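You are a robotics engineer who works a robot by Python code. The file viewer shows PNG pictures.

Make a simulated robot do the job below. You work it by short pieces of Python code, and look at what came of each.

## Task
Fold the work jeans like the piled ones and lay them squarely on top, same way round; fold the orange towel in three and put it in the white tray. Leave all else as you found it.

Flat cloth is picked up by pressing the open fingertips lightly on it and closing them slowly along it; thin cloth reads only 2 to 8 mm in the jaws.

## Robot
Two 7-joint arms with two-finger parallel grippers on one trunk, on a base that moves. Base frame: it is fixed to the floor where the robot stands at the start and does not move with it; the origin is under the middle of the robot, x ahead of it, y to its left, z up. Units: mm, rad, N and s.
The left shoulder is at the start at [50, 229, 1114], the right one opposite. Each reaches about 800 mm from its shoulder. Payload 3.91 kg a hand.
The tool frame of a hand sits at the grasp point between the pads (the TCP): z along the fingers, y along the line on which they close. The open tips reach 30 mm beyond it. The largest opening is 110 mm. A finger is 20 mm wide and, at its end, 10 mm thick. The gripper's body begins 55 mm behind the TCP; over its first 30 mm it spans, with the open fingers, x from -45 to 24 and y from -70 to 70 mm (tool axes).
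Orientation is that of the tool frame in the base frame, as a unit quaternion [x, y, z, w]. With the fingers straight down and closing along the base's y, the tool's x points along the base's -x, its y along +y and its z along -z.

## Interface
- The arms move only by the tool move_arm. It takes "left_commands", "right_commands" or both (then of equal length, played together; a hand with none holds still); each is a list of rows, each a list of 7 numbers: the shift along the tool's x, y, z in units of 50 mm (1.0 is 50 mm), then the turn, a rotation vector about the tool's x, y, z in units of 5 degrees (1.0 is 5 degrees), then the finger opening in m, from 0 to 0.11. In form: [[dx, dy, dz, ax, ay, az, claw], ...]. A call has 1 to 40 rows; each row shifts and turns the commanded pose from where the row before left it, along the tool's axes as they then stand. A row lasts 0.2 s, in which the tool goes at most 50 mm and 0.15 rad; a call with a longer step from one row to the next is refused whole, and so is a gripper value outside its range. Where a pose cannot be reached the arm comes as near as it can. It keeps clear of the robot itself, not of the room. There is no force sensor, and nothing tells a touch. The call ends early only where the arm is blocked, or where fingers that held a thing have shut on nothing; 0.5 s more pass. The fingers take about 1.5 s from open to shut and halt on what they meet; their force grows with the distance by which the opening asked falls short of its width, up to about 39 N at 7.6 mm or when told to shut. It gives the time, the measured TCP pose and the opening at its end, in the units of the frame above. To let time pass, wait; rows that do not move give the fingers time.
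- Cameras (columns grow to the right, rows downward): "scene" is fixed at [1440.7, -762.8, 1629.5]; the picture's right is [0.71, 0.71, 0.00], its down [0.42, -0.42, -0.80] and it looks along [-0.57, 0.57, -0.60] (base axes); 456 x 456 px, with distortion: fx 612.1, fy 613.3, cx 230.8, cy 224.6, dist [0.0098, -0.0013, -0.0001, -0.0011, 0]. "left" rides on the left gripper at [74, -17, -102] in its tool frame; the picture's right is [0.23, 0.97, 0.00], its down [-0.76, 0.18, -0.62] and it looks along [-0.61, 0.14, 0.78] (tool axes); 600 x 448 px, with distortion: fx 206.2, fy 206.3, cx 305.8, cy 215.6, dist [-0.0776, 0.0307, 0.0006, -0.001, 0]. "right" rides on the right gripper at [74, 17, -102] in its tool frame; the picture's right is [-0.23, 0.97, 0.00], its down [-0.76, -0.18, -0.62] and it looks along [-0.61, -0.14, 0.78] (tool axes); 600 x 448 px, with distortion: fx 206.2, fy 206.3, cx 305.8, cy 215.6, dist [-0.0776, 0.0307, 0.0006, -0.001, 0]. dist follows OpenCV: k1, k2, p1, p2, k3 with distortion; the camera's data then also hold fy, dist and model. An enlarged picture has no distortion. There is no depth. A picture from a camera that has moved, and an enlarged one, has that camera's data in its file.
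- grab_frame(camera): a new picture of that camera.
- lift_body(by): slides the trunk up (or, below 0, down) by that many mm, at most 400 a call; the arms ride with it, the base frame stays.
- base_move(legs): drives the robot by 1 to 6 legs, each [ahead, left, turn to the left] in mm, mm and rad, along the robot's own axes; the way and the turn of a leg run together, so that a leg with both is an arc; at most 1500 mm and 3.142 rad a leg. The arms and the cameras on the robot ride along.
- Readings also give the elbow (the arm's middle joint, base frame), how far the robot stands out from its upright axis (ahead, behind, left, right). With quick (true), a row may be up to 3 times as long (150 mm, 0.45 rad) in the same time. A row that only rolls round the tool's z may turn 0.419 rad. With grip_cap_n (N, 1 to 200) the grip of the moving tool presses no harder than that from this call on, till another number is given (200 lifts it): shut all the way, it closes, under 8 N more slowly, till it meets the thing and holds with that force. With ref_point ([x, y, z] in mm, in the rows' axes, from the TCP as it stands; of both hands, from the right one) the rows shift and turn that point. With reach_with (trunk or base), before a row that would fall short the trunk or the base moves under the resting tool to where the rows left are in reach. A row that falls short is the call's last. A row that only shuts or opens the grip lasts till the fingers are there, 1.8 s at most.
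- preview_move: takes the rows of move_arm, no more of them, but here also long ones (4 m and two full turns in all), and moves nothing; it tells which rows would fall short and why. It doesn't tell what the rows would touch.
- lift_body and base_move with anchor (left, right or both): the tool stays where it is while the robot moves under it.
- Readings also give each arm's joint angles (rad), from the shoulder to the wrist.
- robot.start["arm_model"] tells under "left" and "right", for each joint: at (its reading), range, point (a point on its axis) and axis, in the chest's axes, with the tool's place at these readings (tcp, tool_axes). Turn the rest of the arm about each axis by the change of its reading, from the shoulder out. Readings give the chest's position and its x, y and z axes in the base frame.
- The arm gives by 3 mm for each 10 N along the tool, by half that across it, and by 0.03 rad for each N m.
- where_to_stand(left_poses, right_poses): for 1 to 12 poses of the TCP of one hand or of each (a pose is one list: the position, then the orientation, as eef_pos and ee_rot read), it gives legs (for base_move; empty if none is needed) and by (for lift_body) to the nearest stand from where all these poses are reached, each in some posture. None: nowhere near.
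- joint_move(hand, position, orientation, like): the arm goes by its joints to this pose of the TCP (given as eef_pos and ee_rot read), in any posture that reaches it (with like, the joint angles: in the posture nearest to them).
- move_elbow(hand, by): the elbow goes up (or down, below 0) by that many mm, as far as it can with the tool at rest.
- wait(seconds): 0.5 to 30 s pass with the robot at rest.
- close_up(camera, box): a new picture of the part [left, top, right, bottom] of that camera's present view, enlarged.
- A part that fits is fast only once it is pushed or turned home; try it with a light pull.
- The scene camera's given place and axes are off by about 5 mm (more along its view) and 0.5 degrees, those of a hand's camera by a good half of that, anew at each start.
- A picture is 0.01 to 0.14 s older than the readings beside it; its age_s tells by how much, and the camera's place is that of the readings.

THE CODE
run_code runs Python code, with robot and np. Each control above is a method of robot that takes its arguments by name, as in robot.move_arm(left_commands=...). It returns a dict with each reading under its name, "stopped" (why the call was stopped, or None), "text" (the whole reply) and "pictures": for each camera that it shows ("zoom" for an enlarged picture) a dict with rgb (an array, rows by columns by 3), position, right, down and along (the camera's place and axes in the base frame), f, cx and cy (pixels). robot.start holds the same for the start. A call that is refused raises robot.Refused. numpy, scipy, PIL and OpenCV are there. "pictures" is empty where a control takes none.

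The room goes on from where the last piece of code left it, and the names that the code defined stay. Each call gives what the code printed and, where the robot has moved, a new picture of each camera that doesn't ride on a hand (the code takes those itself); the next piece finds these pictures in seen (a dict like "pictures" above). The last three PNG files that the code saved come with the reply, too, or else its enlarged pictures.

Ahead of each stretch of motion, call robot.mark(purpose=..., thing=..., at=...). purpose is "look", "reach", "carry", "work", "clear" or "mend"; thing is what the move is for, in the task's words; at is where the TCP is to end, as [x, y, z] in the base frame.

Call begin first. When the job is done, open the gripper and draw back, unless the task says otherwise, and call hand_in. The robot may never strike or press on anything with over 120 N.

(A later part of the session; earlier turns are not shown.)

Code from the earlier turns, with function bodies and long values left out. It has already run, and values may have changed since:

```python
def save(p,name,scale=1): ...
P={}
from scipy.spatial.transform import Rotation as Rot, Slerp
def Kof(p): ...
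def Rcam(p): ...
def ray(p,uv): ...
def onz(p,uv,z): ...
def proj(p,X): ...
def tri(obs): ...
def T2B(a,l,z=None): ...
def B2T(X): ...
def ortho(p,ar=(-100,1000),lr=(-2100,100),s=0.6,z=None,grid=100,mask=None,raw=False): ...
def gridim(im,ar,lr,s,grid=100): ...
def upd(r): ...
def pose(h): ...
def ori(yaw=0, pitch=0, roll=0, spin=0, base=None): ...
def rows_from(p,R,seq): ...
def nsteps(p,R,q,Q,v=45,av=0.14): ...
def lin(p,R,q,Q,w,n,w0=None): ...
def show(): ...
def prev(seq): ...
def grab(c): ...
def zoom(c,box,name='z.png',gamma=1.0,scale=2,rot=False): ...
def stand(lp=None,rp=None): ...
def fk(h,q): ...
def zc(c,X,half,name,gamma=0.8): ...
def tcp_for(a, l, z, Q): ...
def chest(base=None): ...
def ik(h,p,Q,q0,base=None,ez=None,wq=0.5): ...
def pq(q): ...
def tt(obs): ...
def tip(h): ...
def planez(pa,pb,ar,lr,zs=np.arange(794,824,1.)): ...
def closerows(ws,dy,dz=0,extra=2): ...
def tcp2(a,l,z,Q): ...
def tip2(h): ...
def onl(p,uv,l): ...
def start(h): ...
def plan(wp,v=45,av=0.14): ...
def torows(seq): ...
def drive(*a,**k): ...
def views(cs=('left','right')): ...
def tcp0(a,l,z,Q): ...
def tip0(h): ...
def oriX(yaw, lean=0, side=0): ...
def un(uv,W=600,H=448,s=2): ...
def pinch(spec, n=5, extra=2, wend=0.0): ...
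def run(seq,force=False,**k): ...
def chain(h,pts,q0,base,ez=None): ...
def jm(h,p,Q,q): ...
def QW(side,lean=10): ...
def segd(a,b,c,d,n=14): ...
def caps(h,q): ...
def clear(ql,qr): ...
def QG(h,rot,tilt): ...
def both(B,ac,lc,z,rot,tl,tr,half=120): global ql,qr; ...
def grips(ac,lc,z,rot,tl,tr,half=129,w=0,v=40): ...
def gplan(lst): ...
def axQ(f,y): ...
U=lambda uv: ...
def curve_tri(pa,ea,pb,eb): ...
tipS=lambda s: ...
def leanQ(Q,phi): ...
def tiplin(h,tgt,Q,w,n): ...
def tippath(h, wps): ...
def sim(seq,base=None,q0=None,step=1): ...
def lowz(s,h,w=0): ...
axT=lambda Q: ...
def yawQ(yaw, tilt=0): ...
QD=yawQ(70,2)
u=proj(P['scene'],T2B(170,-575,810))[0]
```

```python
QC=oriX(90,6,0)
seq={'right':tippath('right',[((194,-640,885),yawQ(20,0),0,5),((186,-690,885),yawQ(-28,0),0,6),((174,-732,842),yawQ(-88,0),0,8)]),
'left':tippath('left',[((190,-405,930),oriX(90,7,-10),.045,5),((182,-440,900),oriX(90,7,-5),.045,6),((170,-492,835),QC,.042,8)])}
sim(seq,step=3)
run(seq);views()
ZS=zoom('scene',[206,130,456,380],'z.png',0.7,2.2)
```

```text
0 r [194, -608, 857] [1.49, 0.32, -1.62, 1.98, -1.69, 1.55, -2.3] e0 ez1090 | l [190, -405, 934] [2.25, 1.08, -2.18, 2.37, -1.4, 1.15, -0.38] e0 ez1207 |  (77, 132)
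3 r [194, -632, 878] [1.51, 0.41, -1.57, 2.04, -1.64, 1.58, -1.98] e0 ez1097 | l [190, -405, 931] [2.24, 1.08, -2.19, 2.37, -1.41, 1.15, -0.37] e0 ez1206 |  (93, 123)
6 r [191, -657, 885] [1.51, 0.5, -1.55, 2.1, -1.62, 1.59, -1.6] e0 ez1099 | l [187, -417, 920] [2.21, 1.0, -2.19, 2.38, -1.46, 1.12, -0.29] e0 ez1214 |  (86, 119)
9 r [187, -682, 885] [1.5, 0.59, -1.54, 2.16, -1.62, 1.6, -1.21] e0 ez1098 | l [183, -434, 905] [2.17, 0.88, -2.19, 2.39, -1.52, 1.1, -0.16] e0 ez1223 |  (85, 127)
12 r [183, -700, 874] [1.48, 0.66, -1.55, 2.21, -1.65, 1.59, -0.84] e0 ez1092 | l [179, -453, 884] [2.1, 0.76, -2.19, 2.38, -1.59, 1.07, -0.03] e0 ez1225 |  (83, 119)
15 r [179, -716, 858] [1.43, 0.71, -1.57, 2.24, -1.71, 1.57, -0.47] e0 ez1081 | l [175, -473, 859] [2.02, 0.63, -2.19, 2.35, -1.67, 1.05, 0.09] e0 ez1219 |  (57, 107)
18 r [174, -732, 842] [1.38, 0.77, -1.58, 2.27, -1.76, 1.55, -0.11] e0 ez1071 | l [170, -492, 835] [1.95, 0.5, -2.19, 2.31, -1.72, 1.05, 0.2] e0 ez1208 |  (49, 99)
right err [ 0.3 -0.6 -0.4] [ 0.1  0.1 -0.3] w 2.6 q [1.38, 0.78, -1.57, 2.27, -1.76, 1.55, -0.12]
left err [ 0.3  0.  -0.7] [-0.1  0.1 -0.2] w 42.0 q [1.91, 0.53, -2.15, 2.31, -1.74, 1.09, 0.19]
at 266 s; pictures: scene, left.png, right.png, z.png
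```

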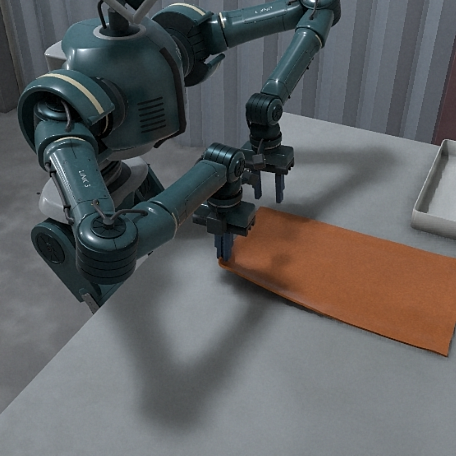

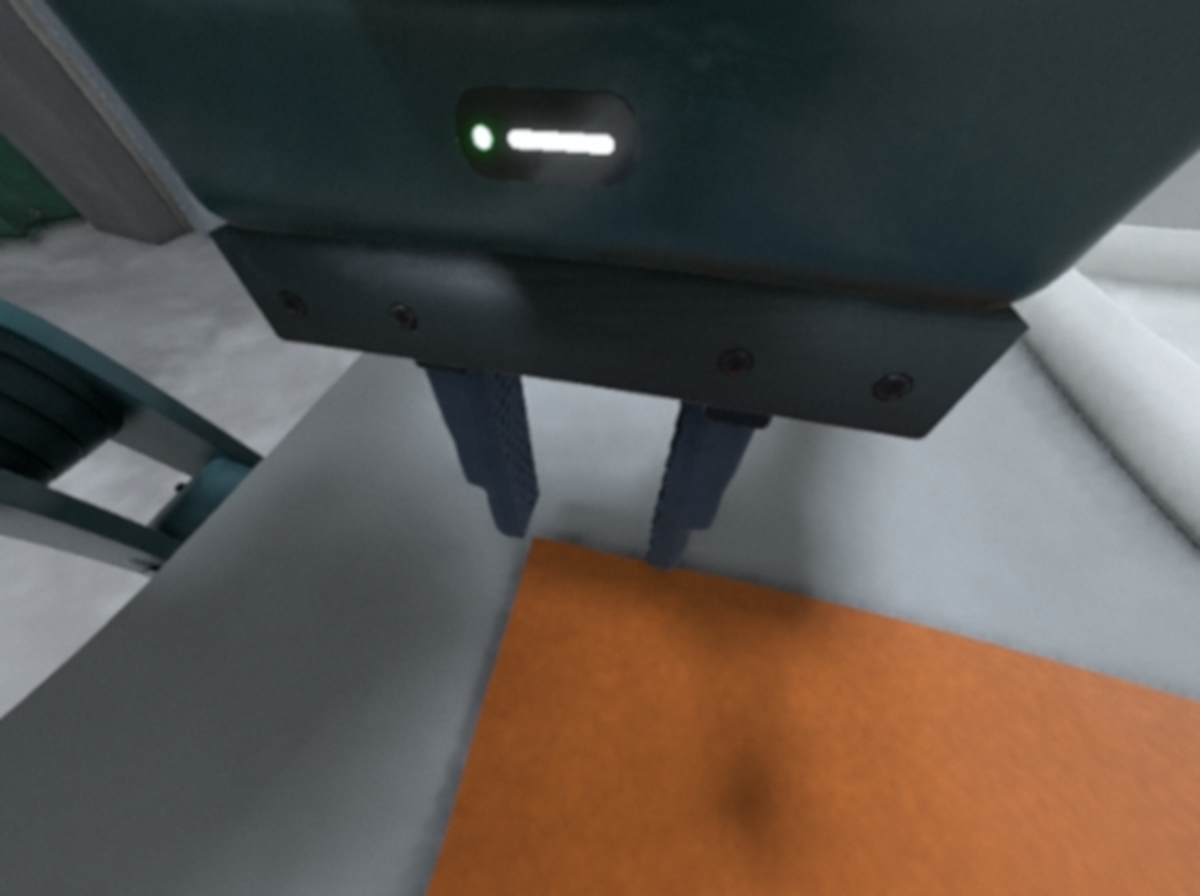

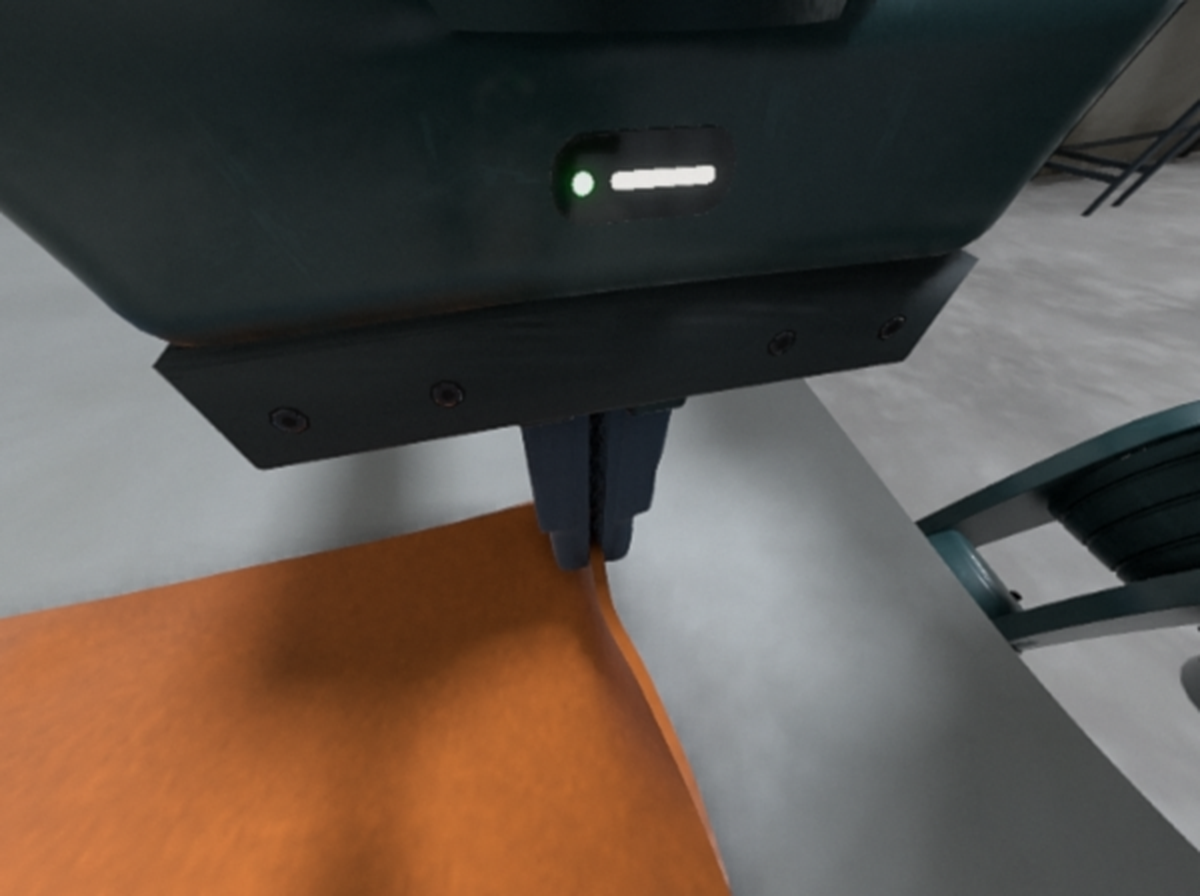

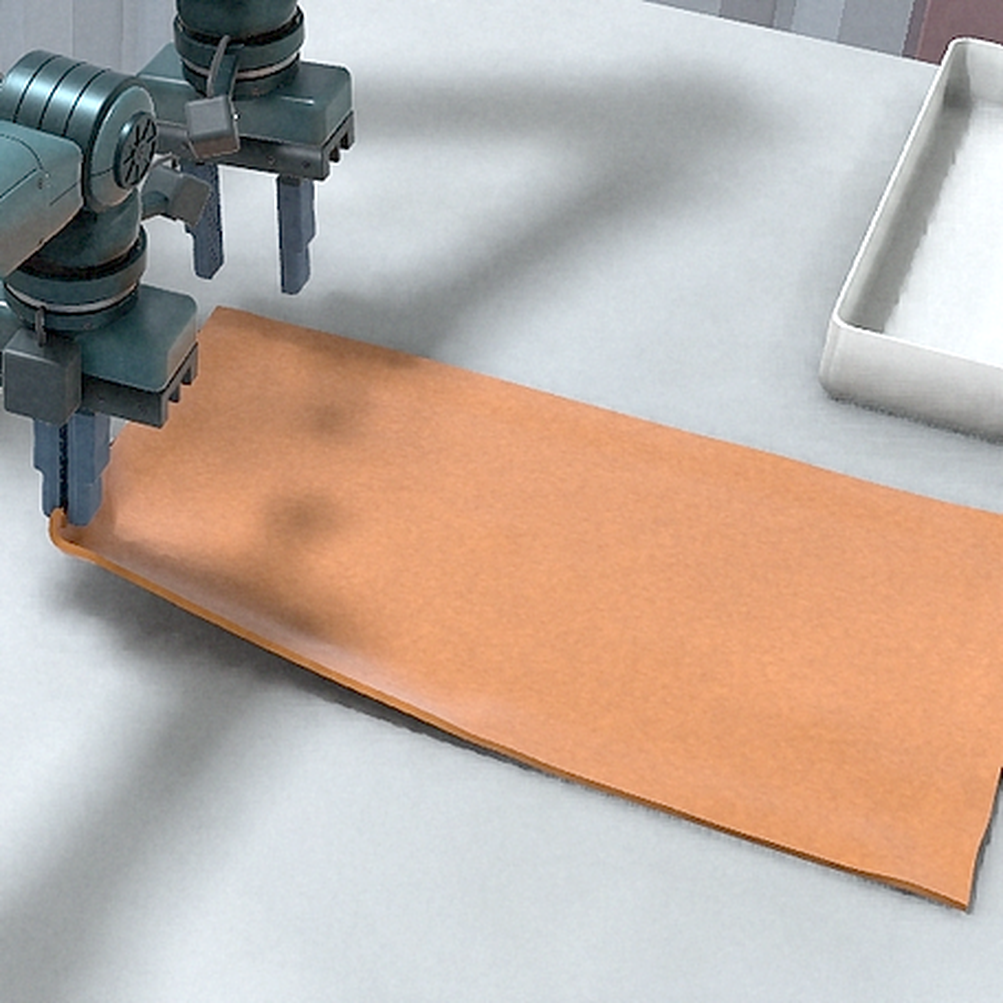

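```python
ortho(ZS,(60,700),(-820,-420),1.5,z=804,grid=50).save('o.png')
ZL=zoom('left',[230,100,390,240],'z.png',1.0,2,rot=True)
ortho(ZL,(110,240),(-570,-440),6,z=803.5,grid=10).save('o2.png')
```

```text
at 266 s; pictures: o.png, z.png, o2.png
```

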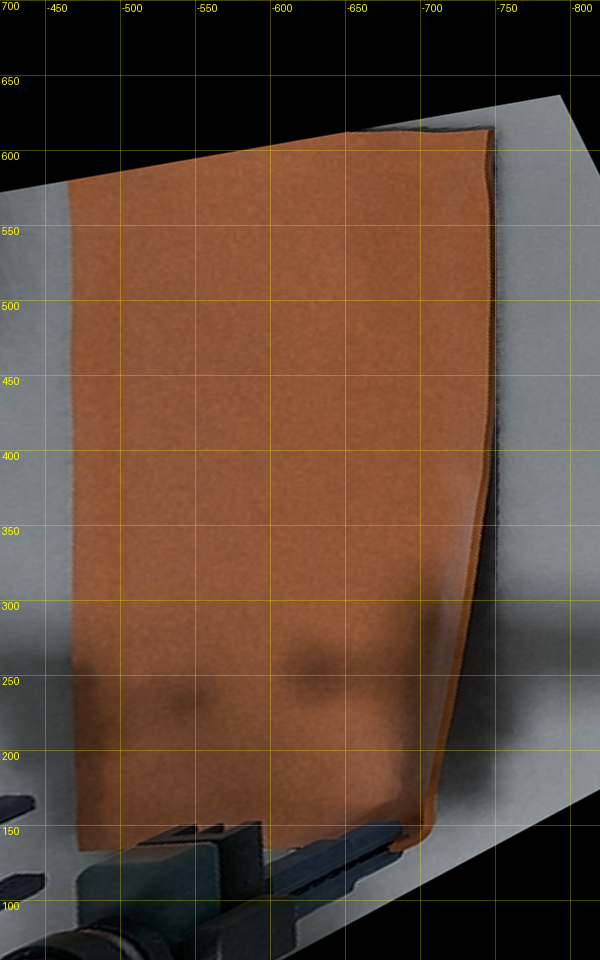

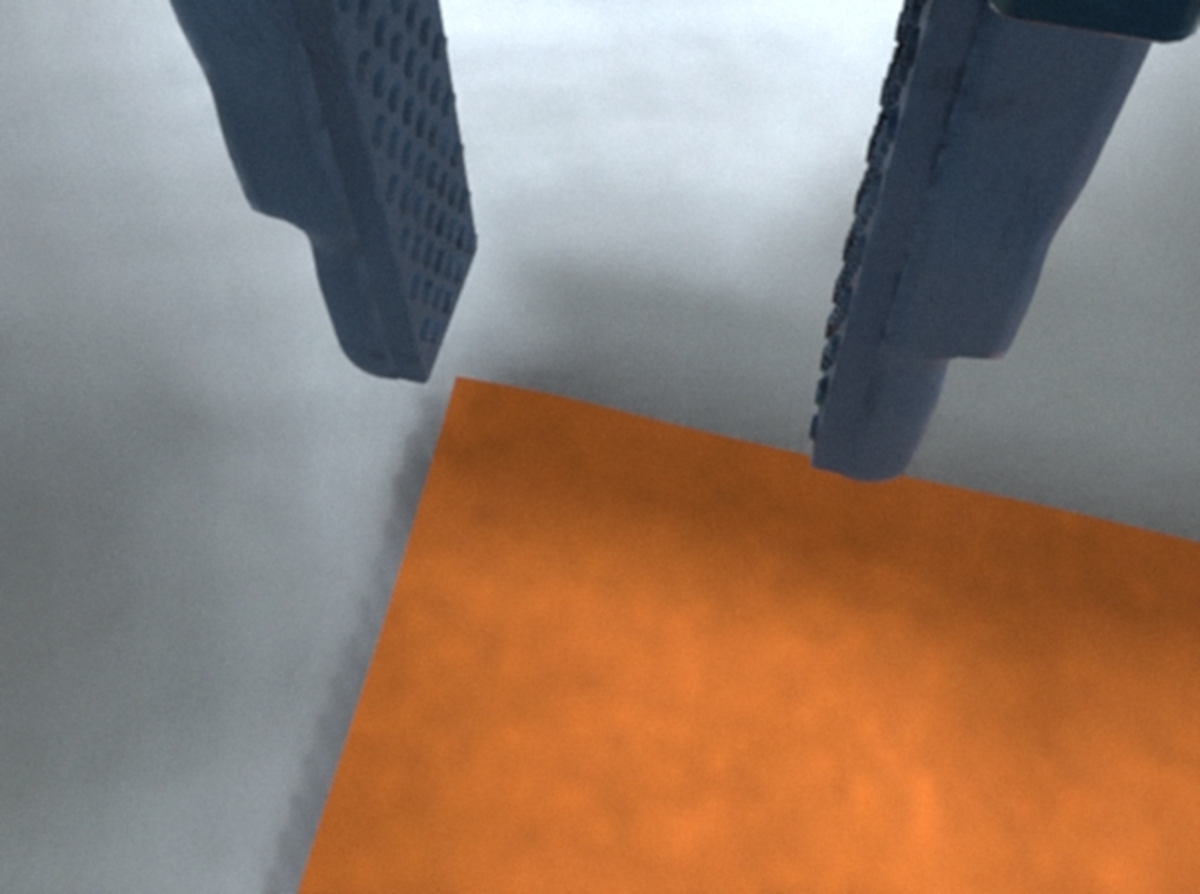

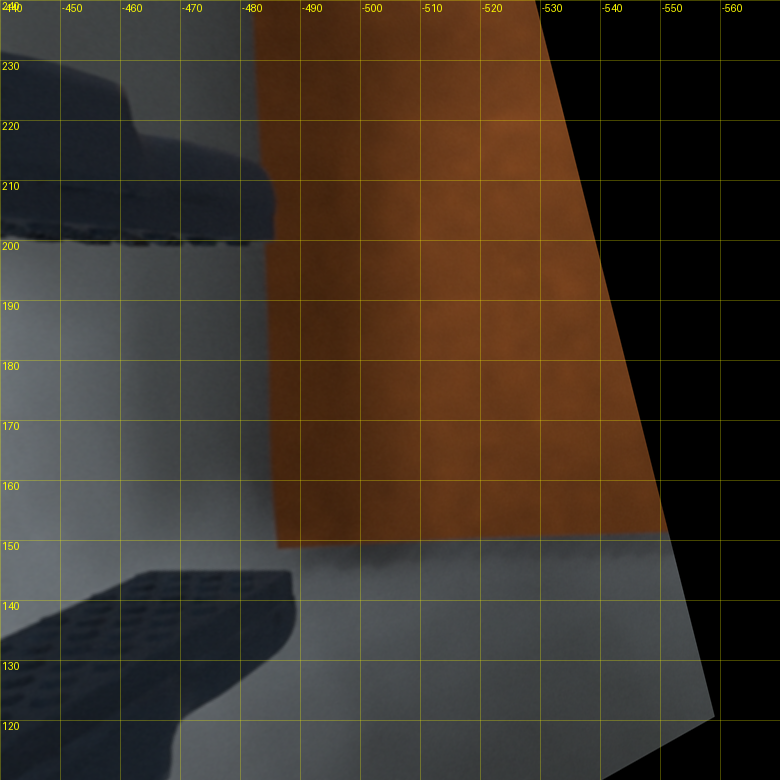

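```python
QC=oriX(90,4,0)
robot.mark(purpose='reach',thing='orange towel, near left corner',at=tcp0(159,-499,800,QC).tolist())
run({'left':tippath('left',[((159,-499,812),QC,.034,2),((159,-499,799),QC,.034,2)])})
print(tip0('left'))
ZL=zoom('left',[250,120,360,220],'z0.png',0.8,2,rot=True)
if tip0('left')[2]>800:
    pinch({'left':((15,0,0),.034)},n=6,extra=3)
    ZL=zoom('left',[230,100,390,240],'z.png',0.8,2,rot=True)
```

```text
left err [ 0.5 -0.3  1.7] [ 0.5 -0.1 -0.2] w 33.9 q [1.83, 0.46, -2.2, 2.28, -1.82, 1.05, 0.26]
[ 159.7 -499.3  800.7]
left err [-0.2 -0.6  2.5] [0.  0.1 0.1] w 5.2 q [1.83, 0.47, -2.19, 2.23, -1.77, 1.04, 0.18]
at 269 s; pictures: scene, z0.png, z.png
```

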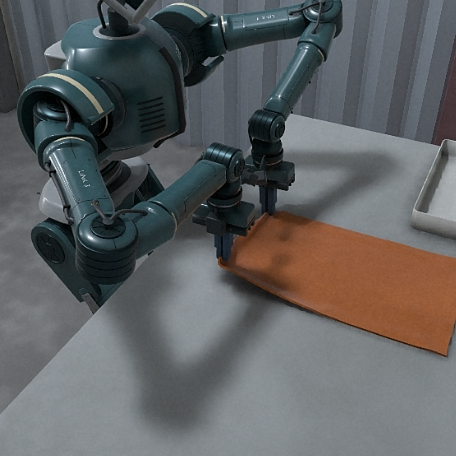

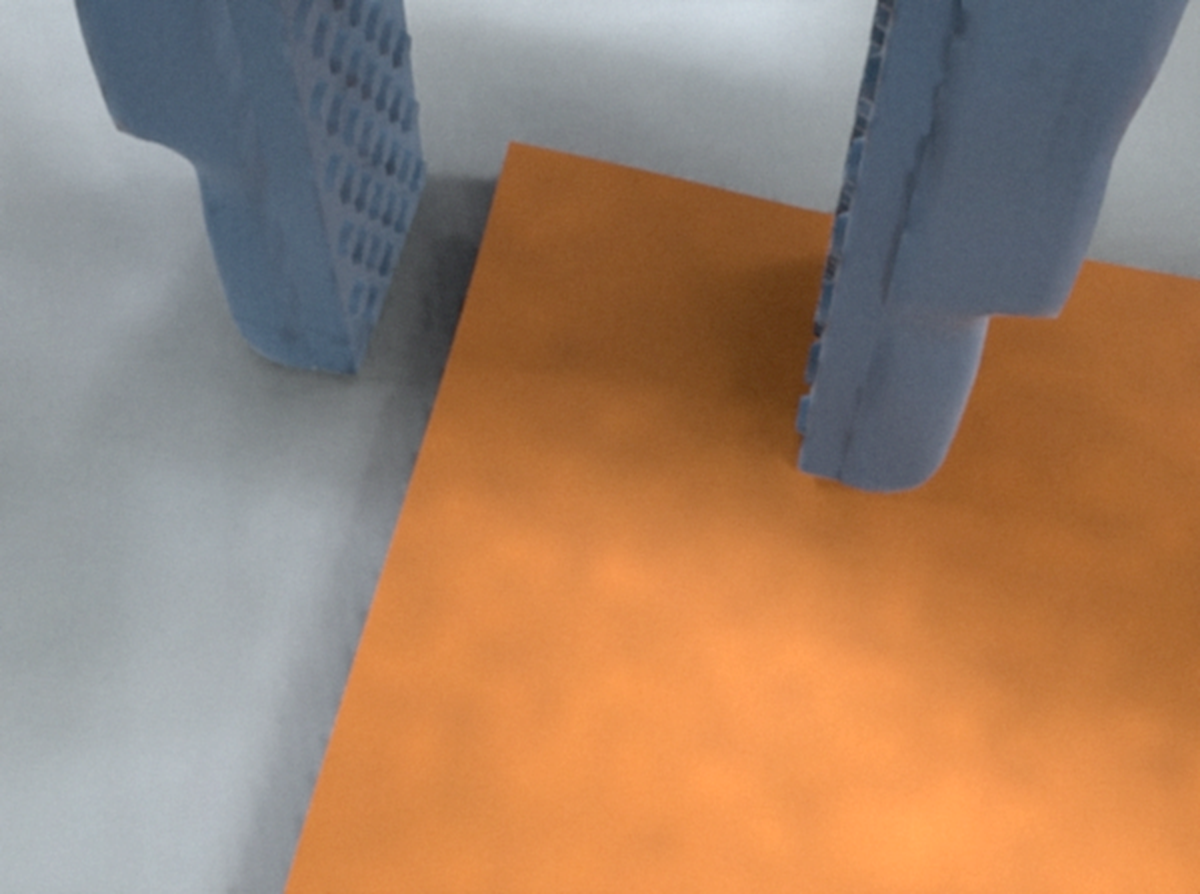

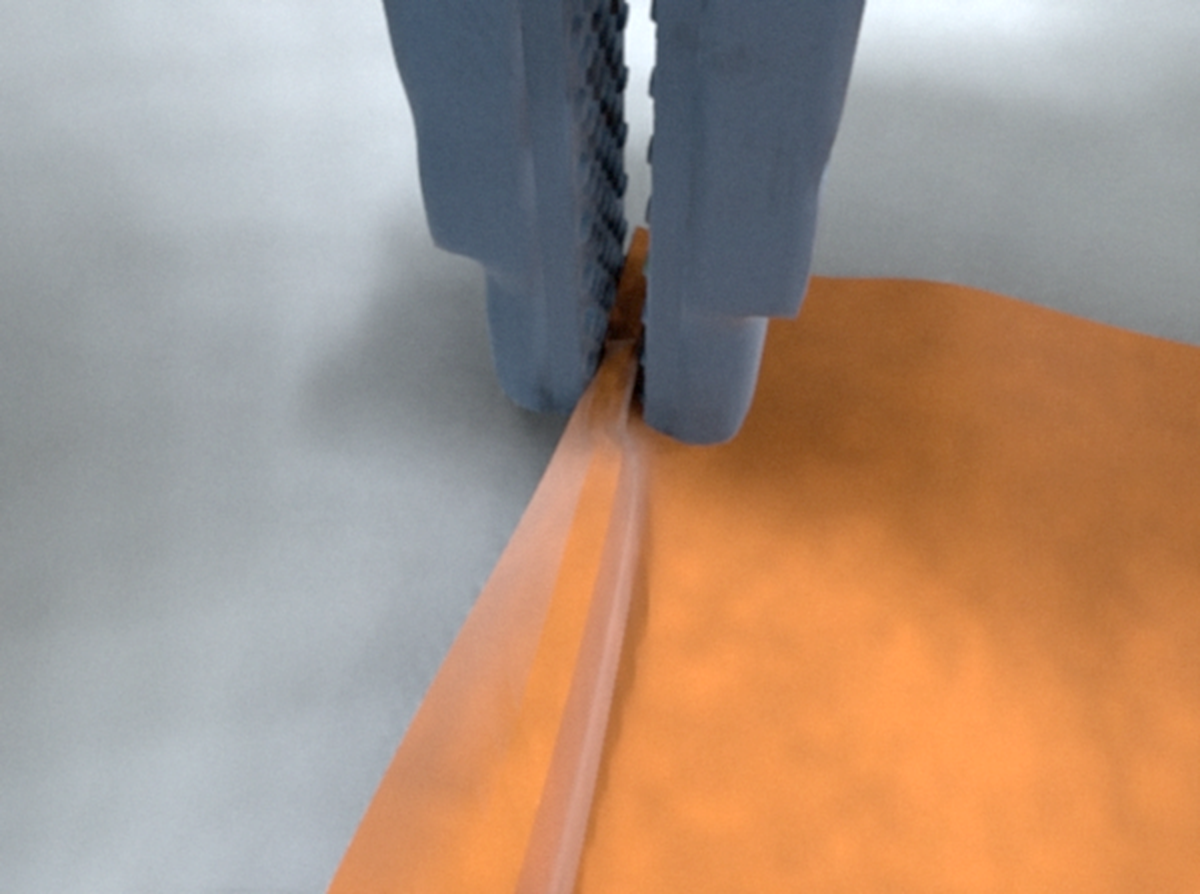

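```python
Lq=lambda ln,s=0:oriX(90,ln,s);Rq=lambda ln,s=0:oriX(270,ln,s)
seq={'right':tippath('right',[((160,-738,850),Rq(-5),0,2),((55,-741,930),Rq(-25),0,6)]),
'left':tippath('left',[((172,-498,840),Lq(-3),0,2),((68,-497,930),Lq(-25),0,6)])}
sim(seq,step=2)
robot.mark(purpose='work',thing='orange towel, fold the near third',at=T2B(280,-620,840).tolist())
run(seq)
ZS=zoom('scene',[156,110,456,410],'z.png',0.7,2.2)
ortho(ZS,(0,640),(-820,-420),1.5,z=804,grid=50).save('o.png');views(('left',))
```

```text
0 r [167, -735, 846] [1.38, 0.78, -1.56, 2.26, -1.71, 1.57, -0.11] e0 ez1072 | l [173, -498, 820] [1.86, 0.5, -2.15, 2.21, -1.63, 1.07, 0.08] e0 ez1184 |  (48, 112)
2 r [142, -738, 863] [1.4, 0.8, -1.52, 2.28, -1.56, 1.6, -0.08] e0 ez1078 | l [155, -498, 855] [1.9, 0.54, -2.07, 2.2, -1.39, 1.15, -0.05] e0 ez1196 |  (49, 107)
4 r [107, -740, 890] [1.43, 0.81, -1.48, 2.33, -1.38, 1.64, -0.04] e0 ez1086 | l [120, -497, 885] [1.93, 0.57, -2.0, 2.23, -1.2, 1.22, -0.09] e0 ez1203 |  (51, 88)
6 r [73, -741, 917] [1.46, 0.81, -1.43, 2.36, -1.2, 1.67, 0.01] e0 ez1093 | l [85, -497, 915] [1.95, 0.6, -1.94, 2.26, -1.03, 1.28, -0.11] e0 ez1208 |  (52, 70)
7 r [55, -741, 930] [1.47, 0.82, -1.41, 2.38, -1.11, 1.67, 0.04] e0 ez1097 | l [68, -497, 930] [1.96, 0.61, -1.91, 2.28, -0.94, 1.31, -0.11] e0 ez1210 |  (53, 61)
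right err [ 0.4 -0.2  0.2] [0.1 0.5 0.2] w 2.6 q [1.48, 0.82, -1.42, 2.39, -1.11, 1.66, 0.04]
left err [ 0.6 -0.8 -0.8] [0.1 0.5 0.1] w 2.6 q [1.97, 0.61, -1.92, 2.28, -0.94, 1.29, -0.12]
at 271 s; pictures: scene, z.png, o.png, left.png
```

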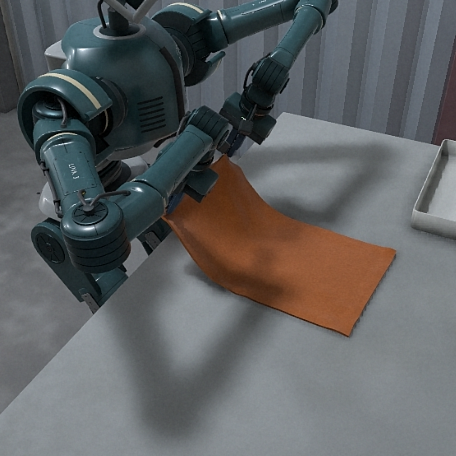

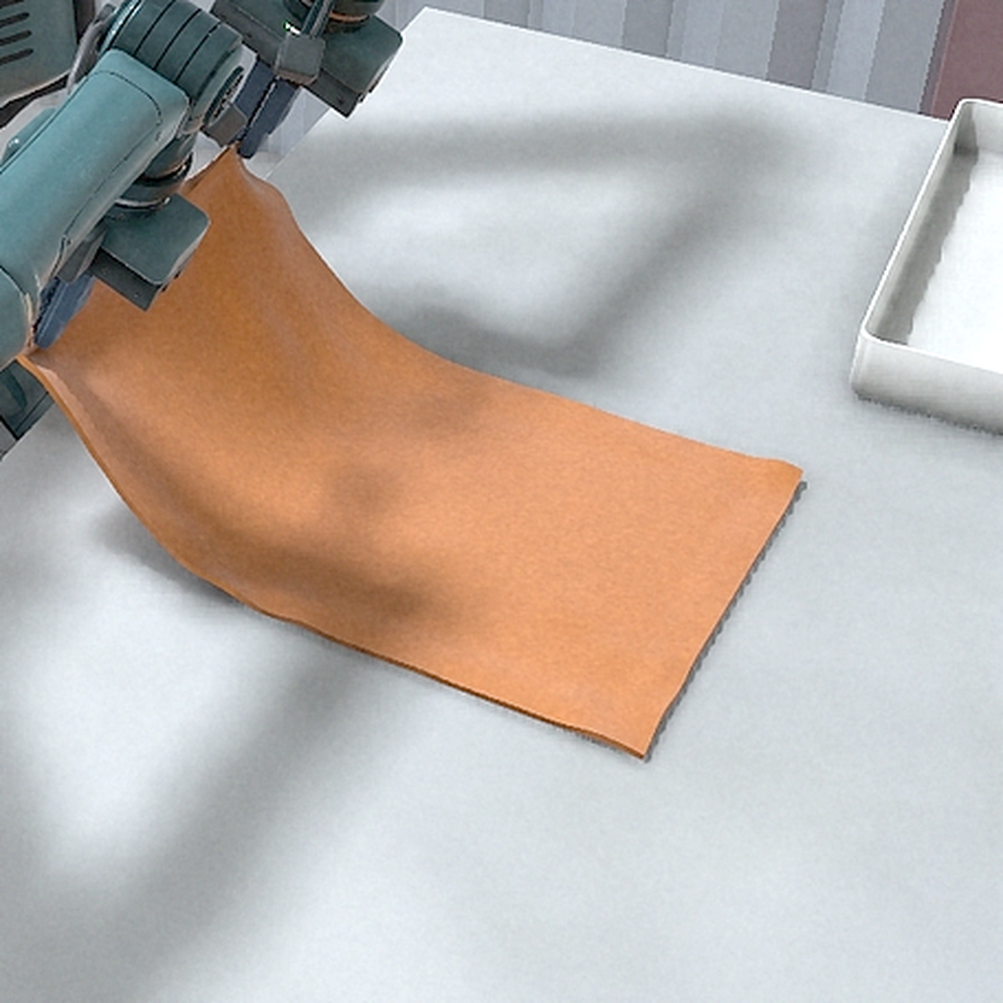

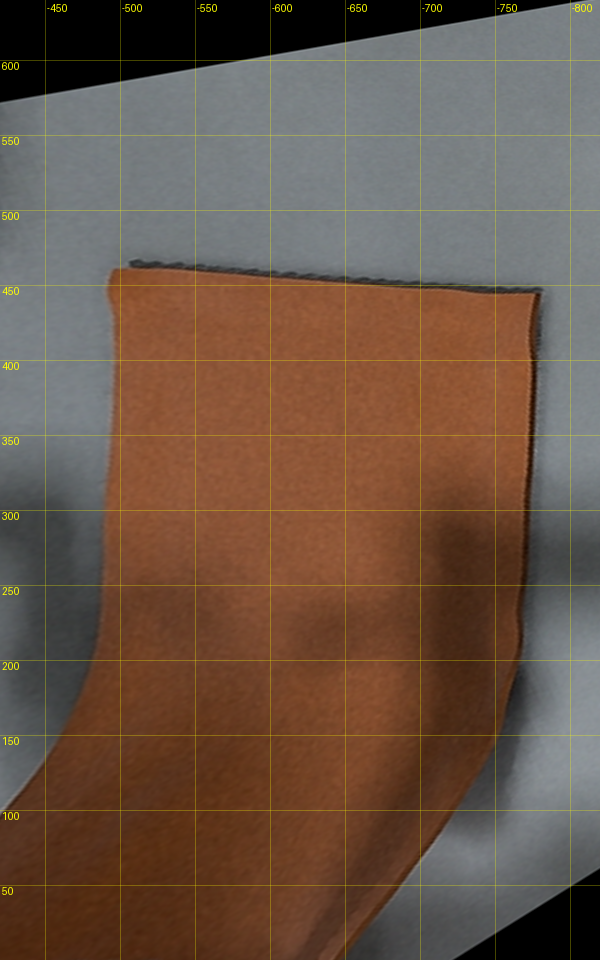

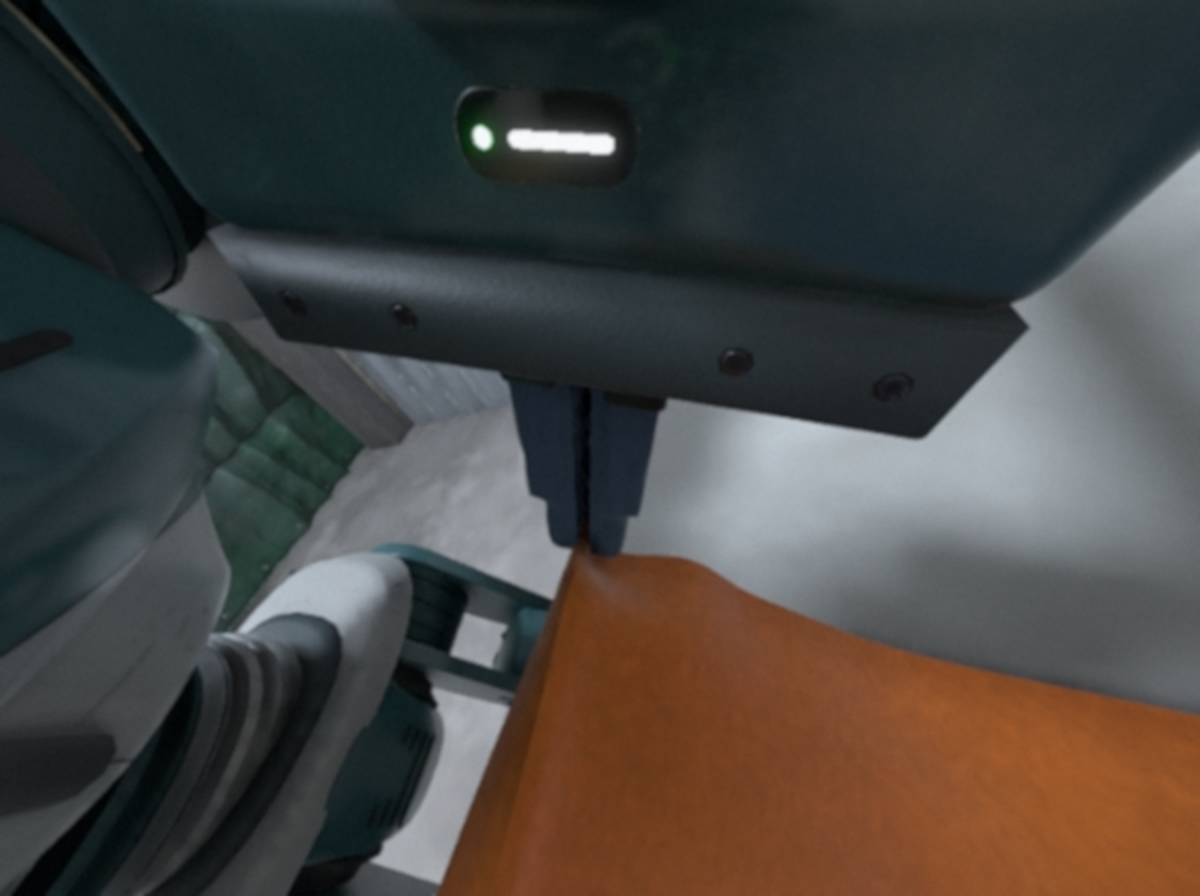

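```python
ZL=zoom('left',[250,100,370,220],'z.png',0.7,2,rot=True)
ZR=zoom('right',[240,100,360,220],'z2.png',0.7,2,rot=True)
ZS2=zoom('scene',[195,130,275,210],'z3.png',0.6,2.2)
```

```text
at 271 s; pictures: z.png, z2.png, z3.png
```

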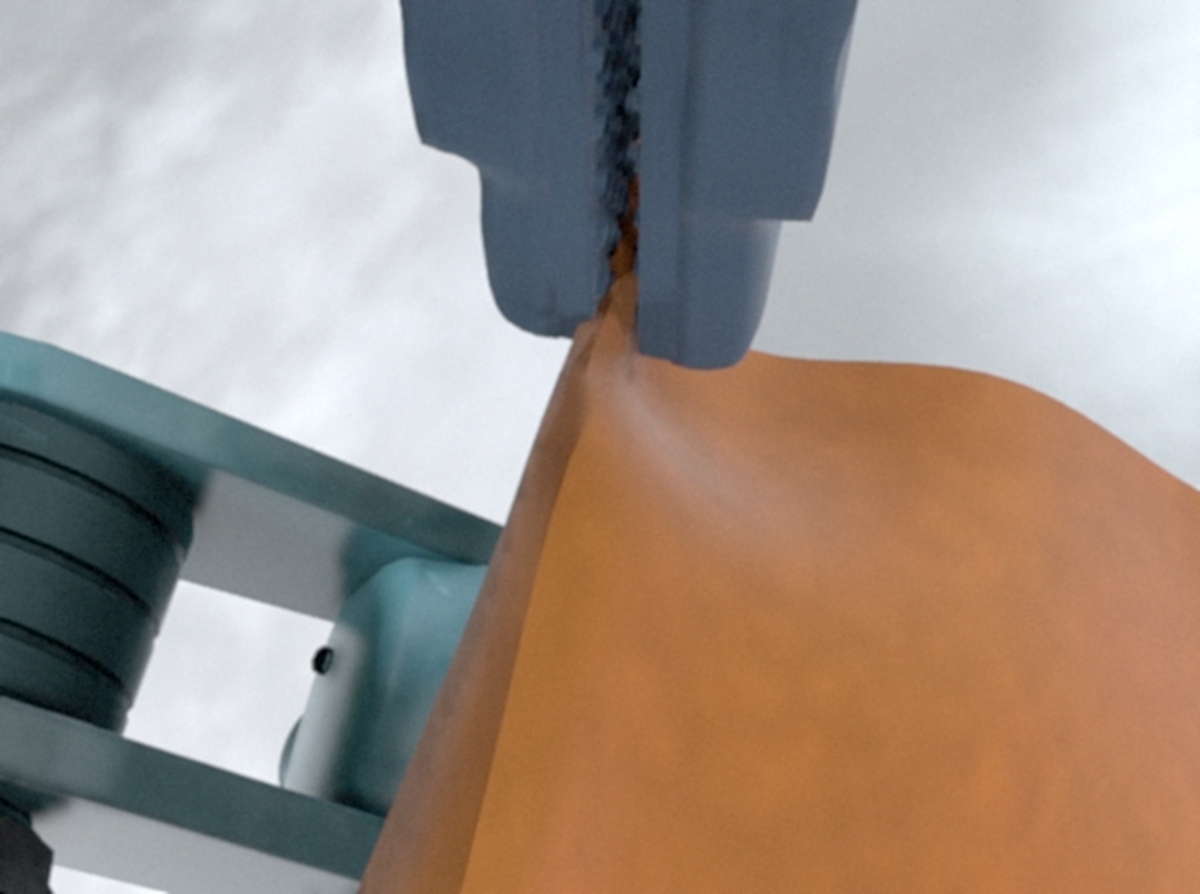

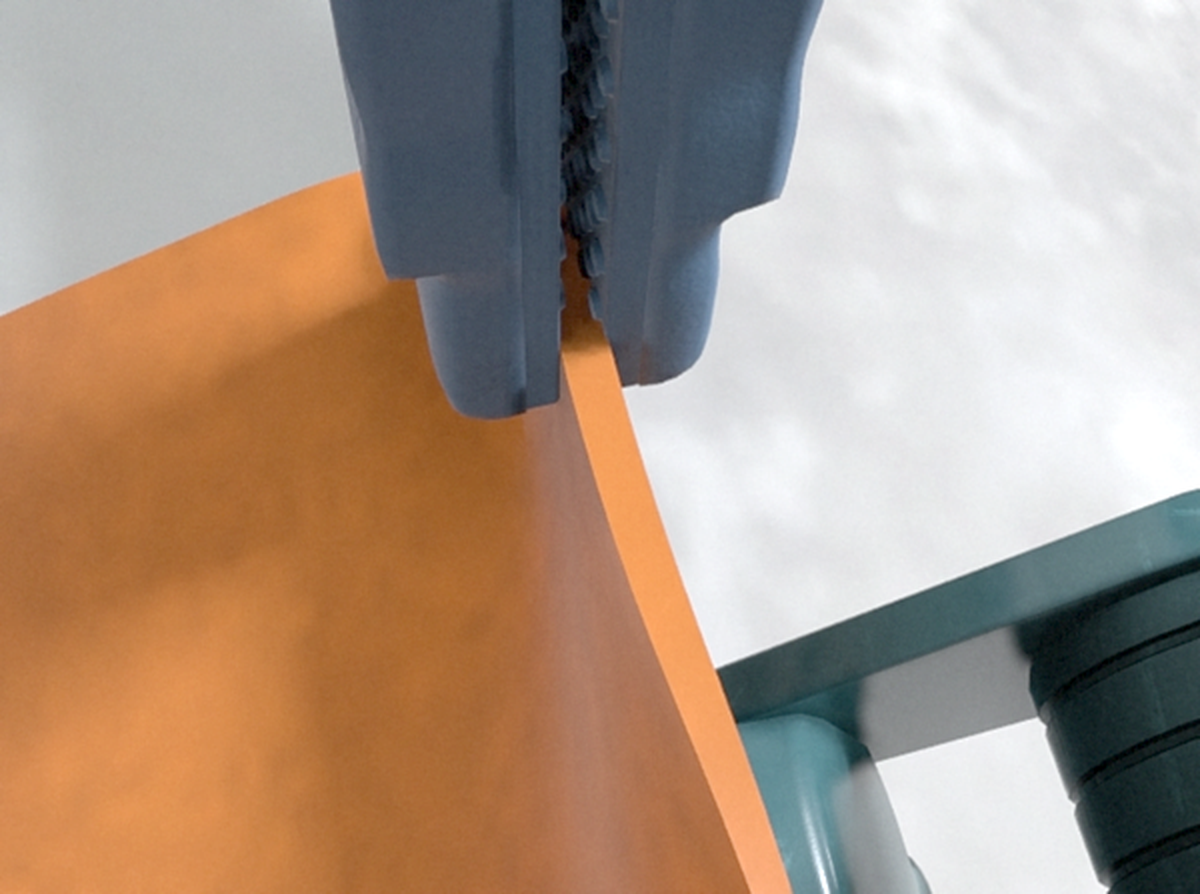

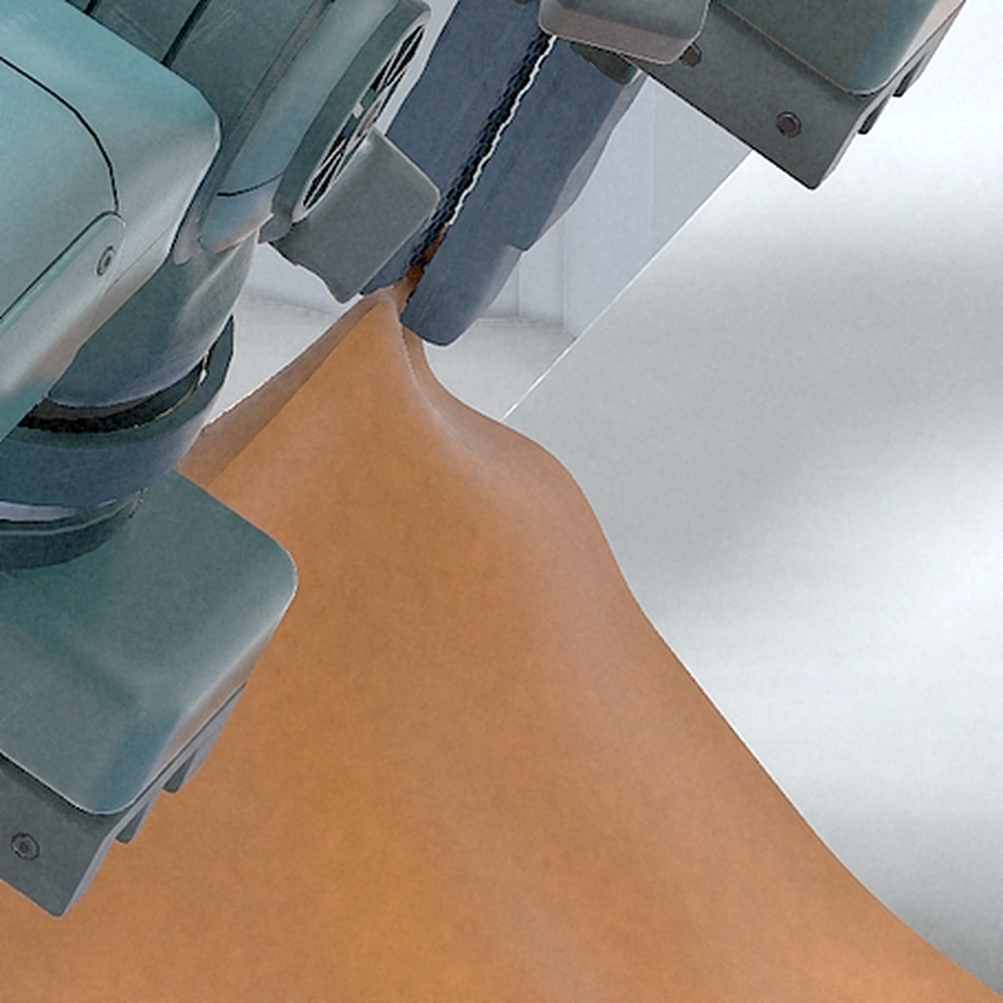

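```python
rz=lambda Q,d:Rot.from_euler('z',np.radians(d))*Q
seq={'right':tippath('right',[((145,-752,932),rz(Rq(-22),-2),0,4),((212,-757,890),rz(Rq(-30),-3),0,3),((266,-760.5,819),rz(Rq(-38),-3),0,4)]),
'left':tippath('left',[((157,-507,925),rz(Lq(-22),-2),0,4),((222,-511.5,885),rz(Lq(-30),-3),0,3),((274,-514.5,819),rz(Lq(-38),-3),0,4)])}
print([lowz(seq[h][-1],h,3) for h in seq])
run(seq)
ZS=zoom('scene',[176,150,416,390],'z.png',0.7,2.2)
ortho(ZS,(80,520),(-840,-440),2,z=806,grid=50).save('o.png');views()
```

```text
[(843, 888, np.float64(811.9)), (843, 888, np.float64(811.9))]
right err [-0.3 -0.4 -1.1] [-0.   0.1 -0. ] w 2.6 q [1.36, 0.5, -1.62, 1.24, -1.22, 1.83, -0.74]
left err [ 0.3 -0.3 -0.2] [ 0.  -0.  -0.1] w 2.6 q [1.55, 0.19, -1.99, 1.06, -0.93, 1.69, -0.85]
at 274 s; pictures: scene, o.png, left.png, right.png
```

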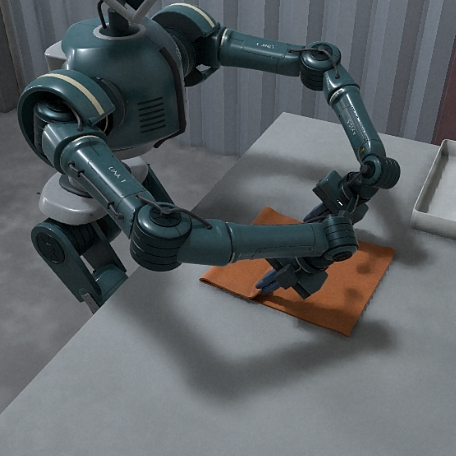

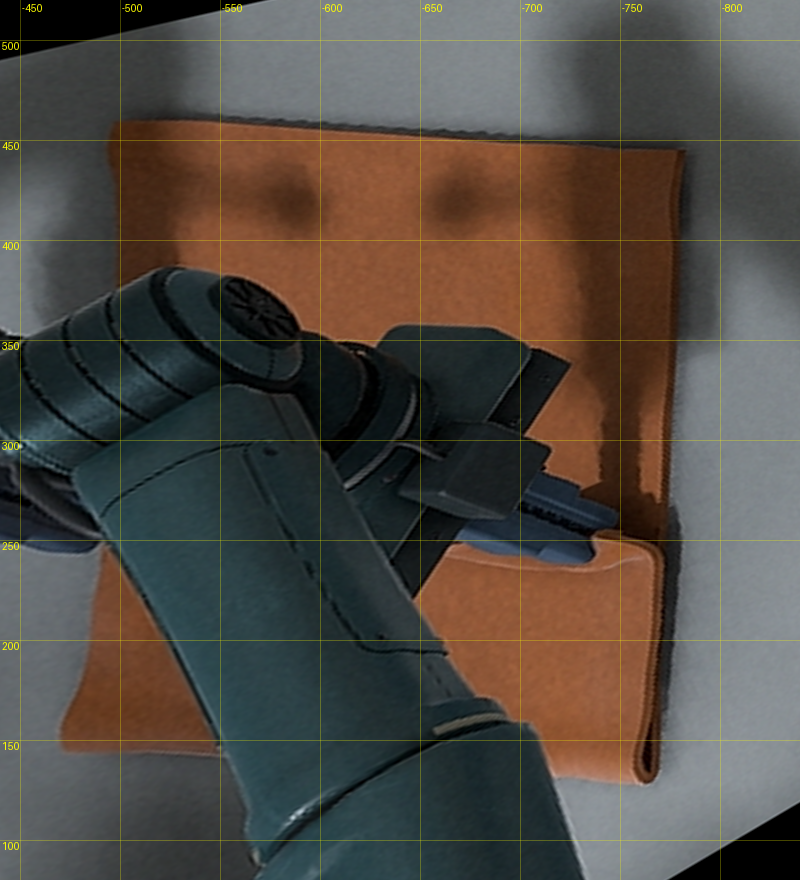

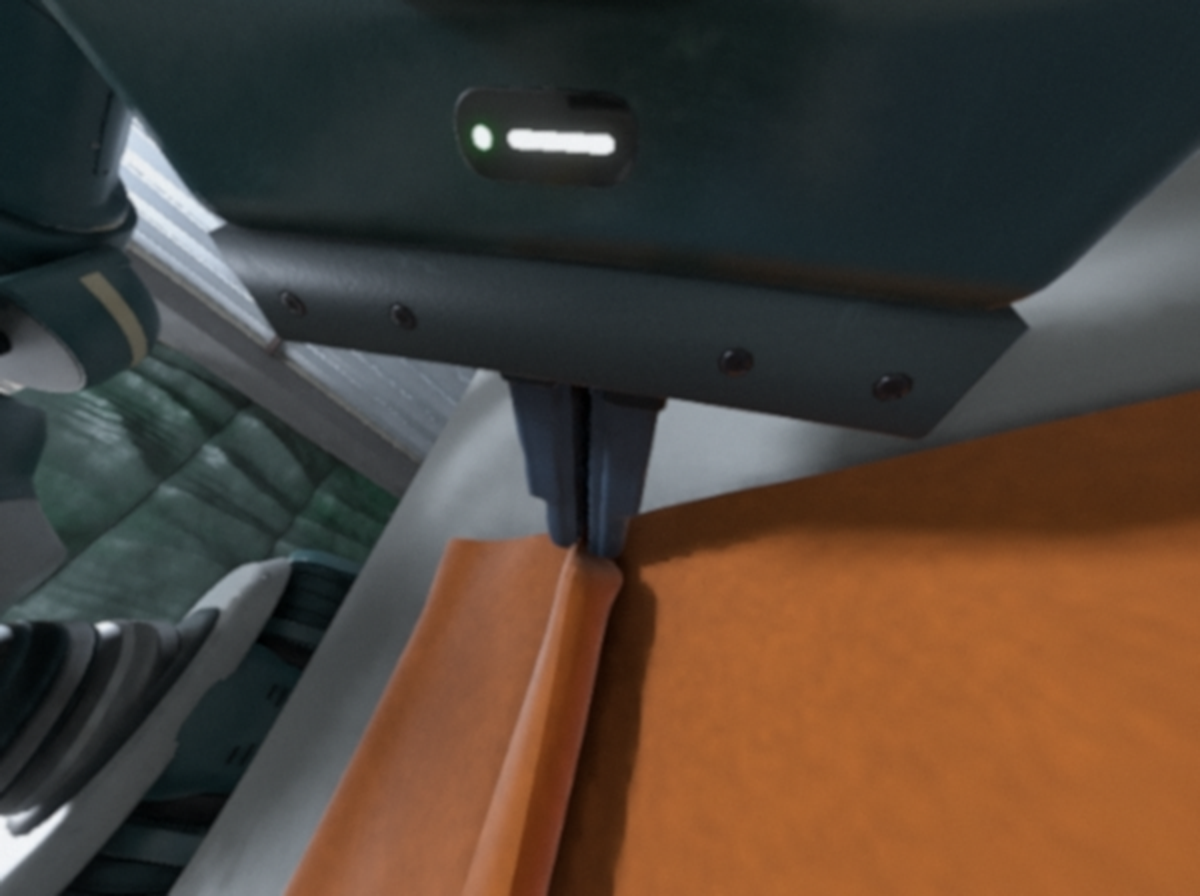

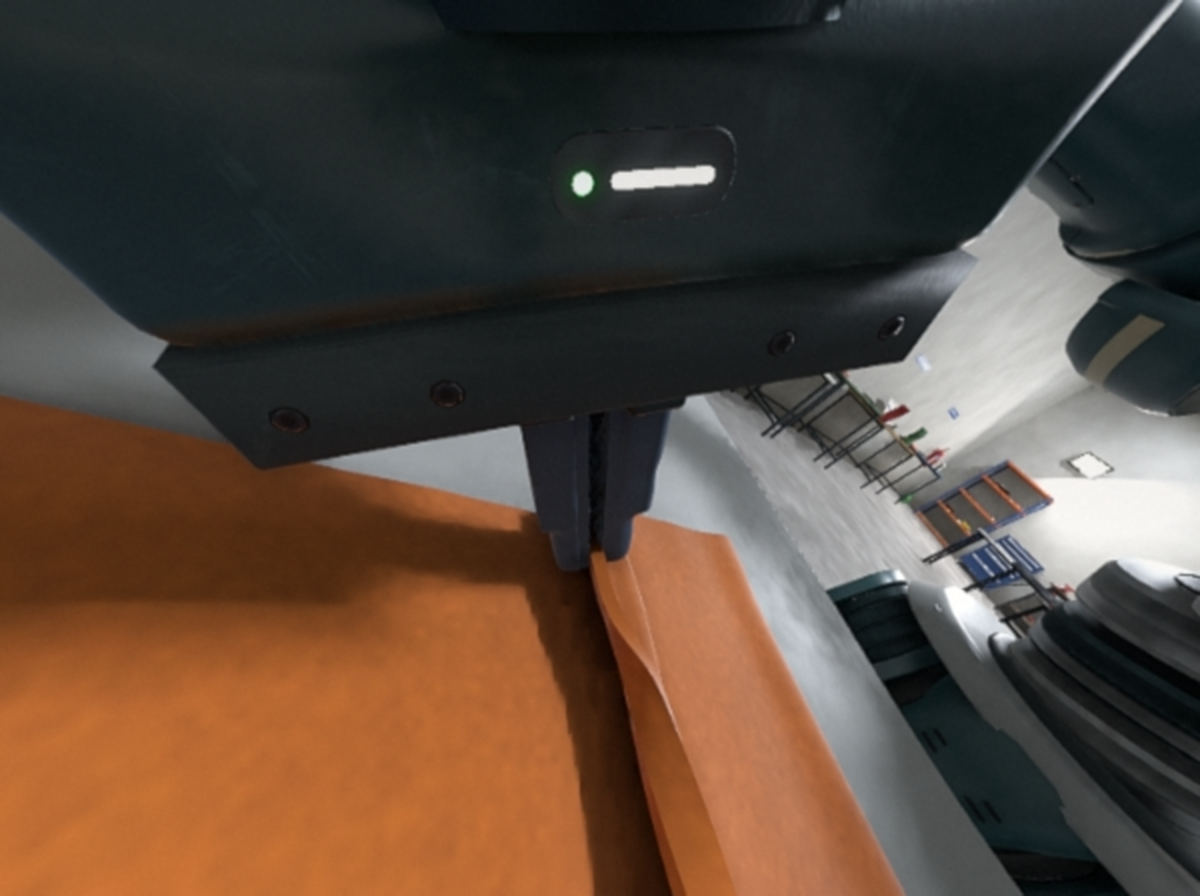

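```python
ZL=zoom('left',[250,0,430,200],'z.png',0.7,2,rot=True)
ZR=zoom('right',[180,0,360,200],'z2.png',0.7,2,rot=True)
ZS2=zoom('scene',[192,235,292,335],'z3.png',0.7,2.2)
```

```text
at 274 s; pictures: z.png, z2.png, z3.png
```

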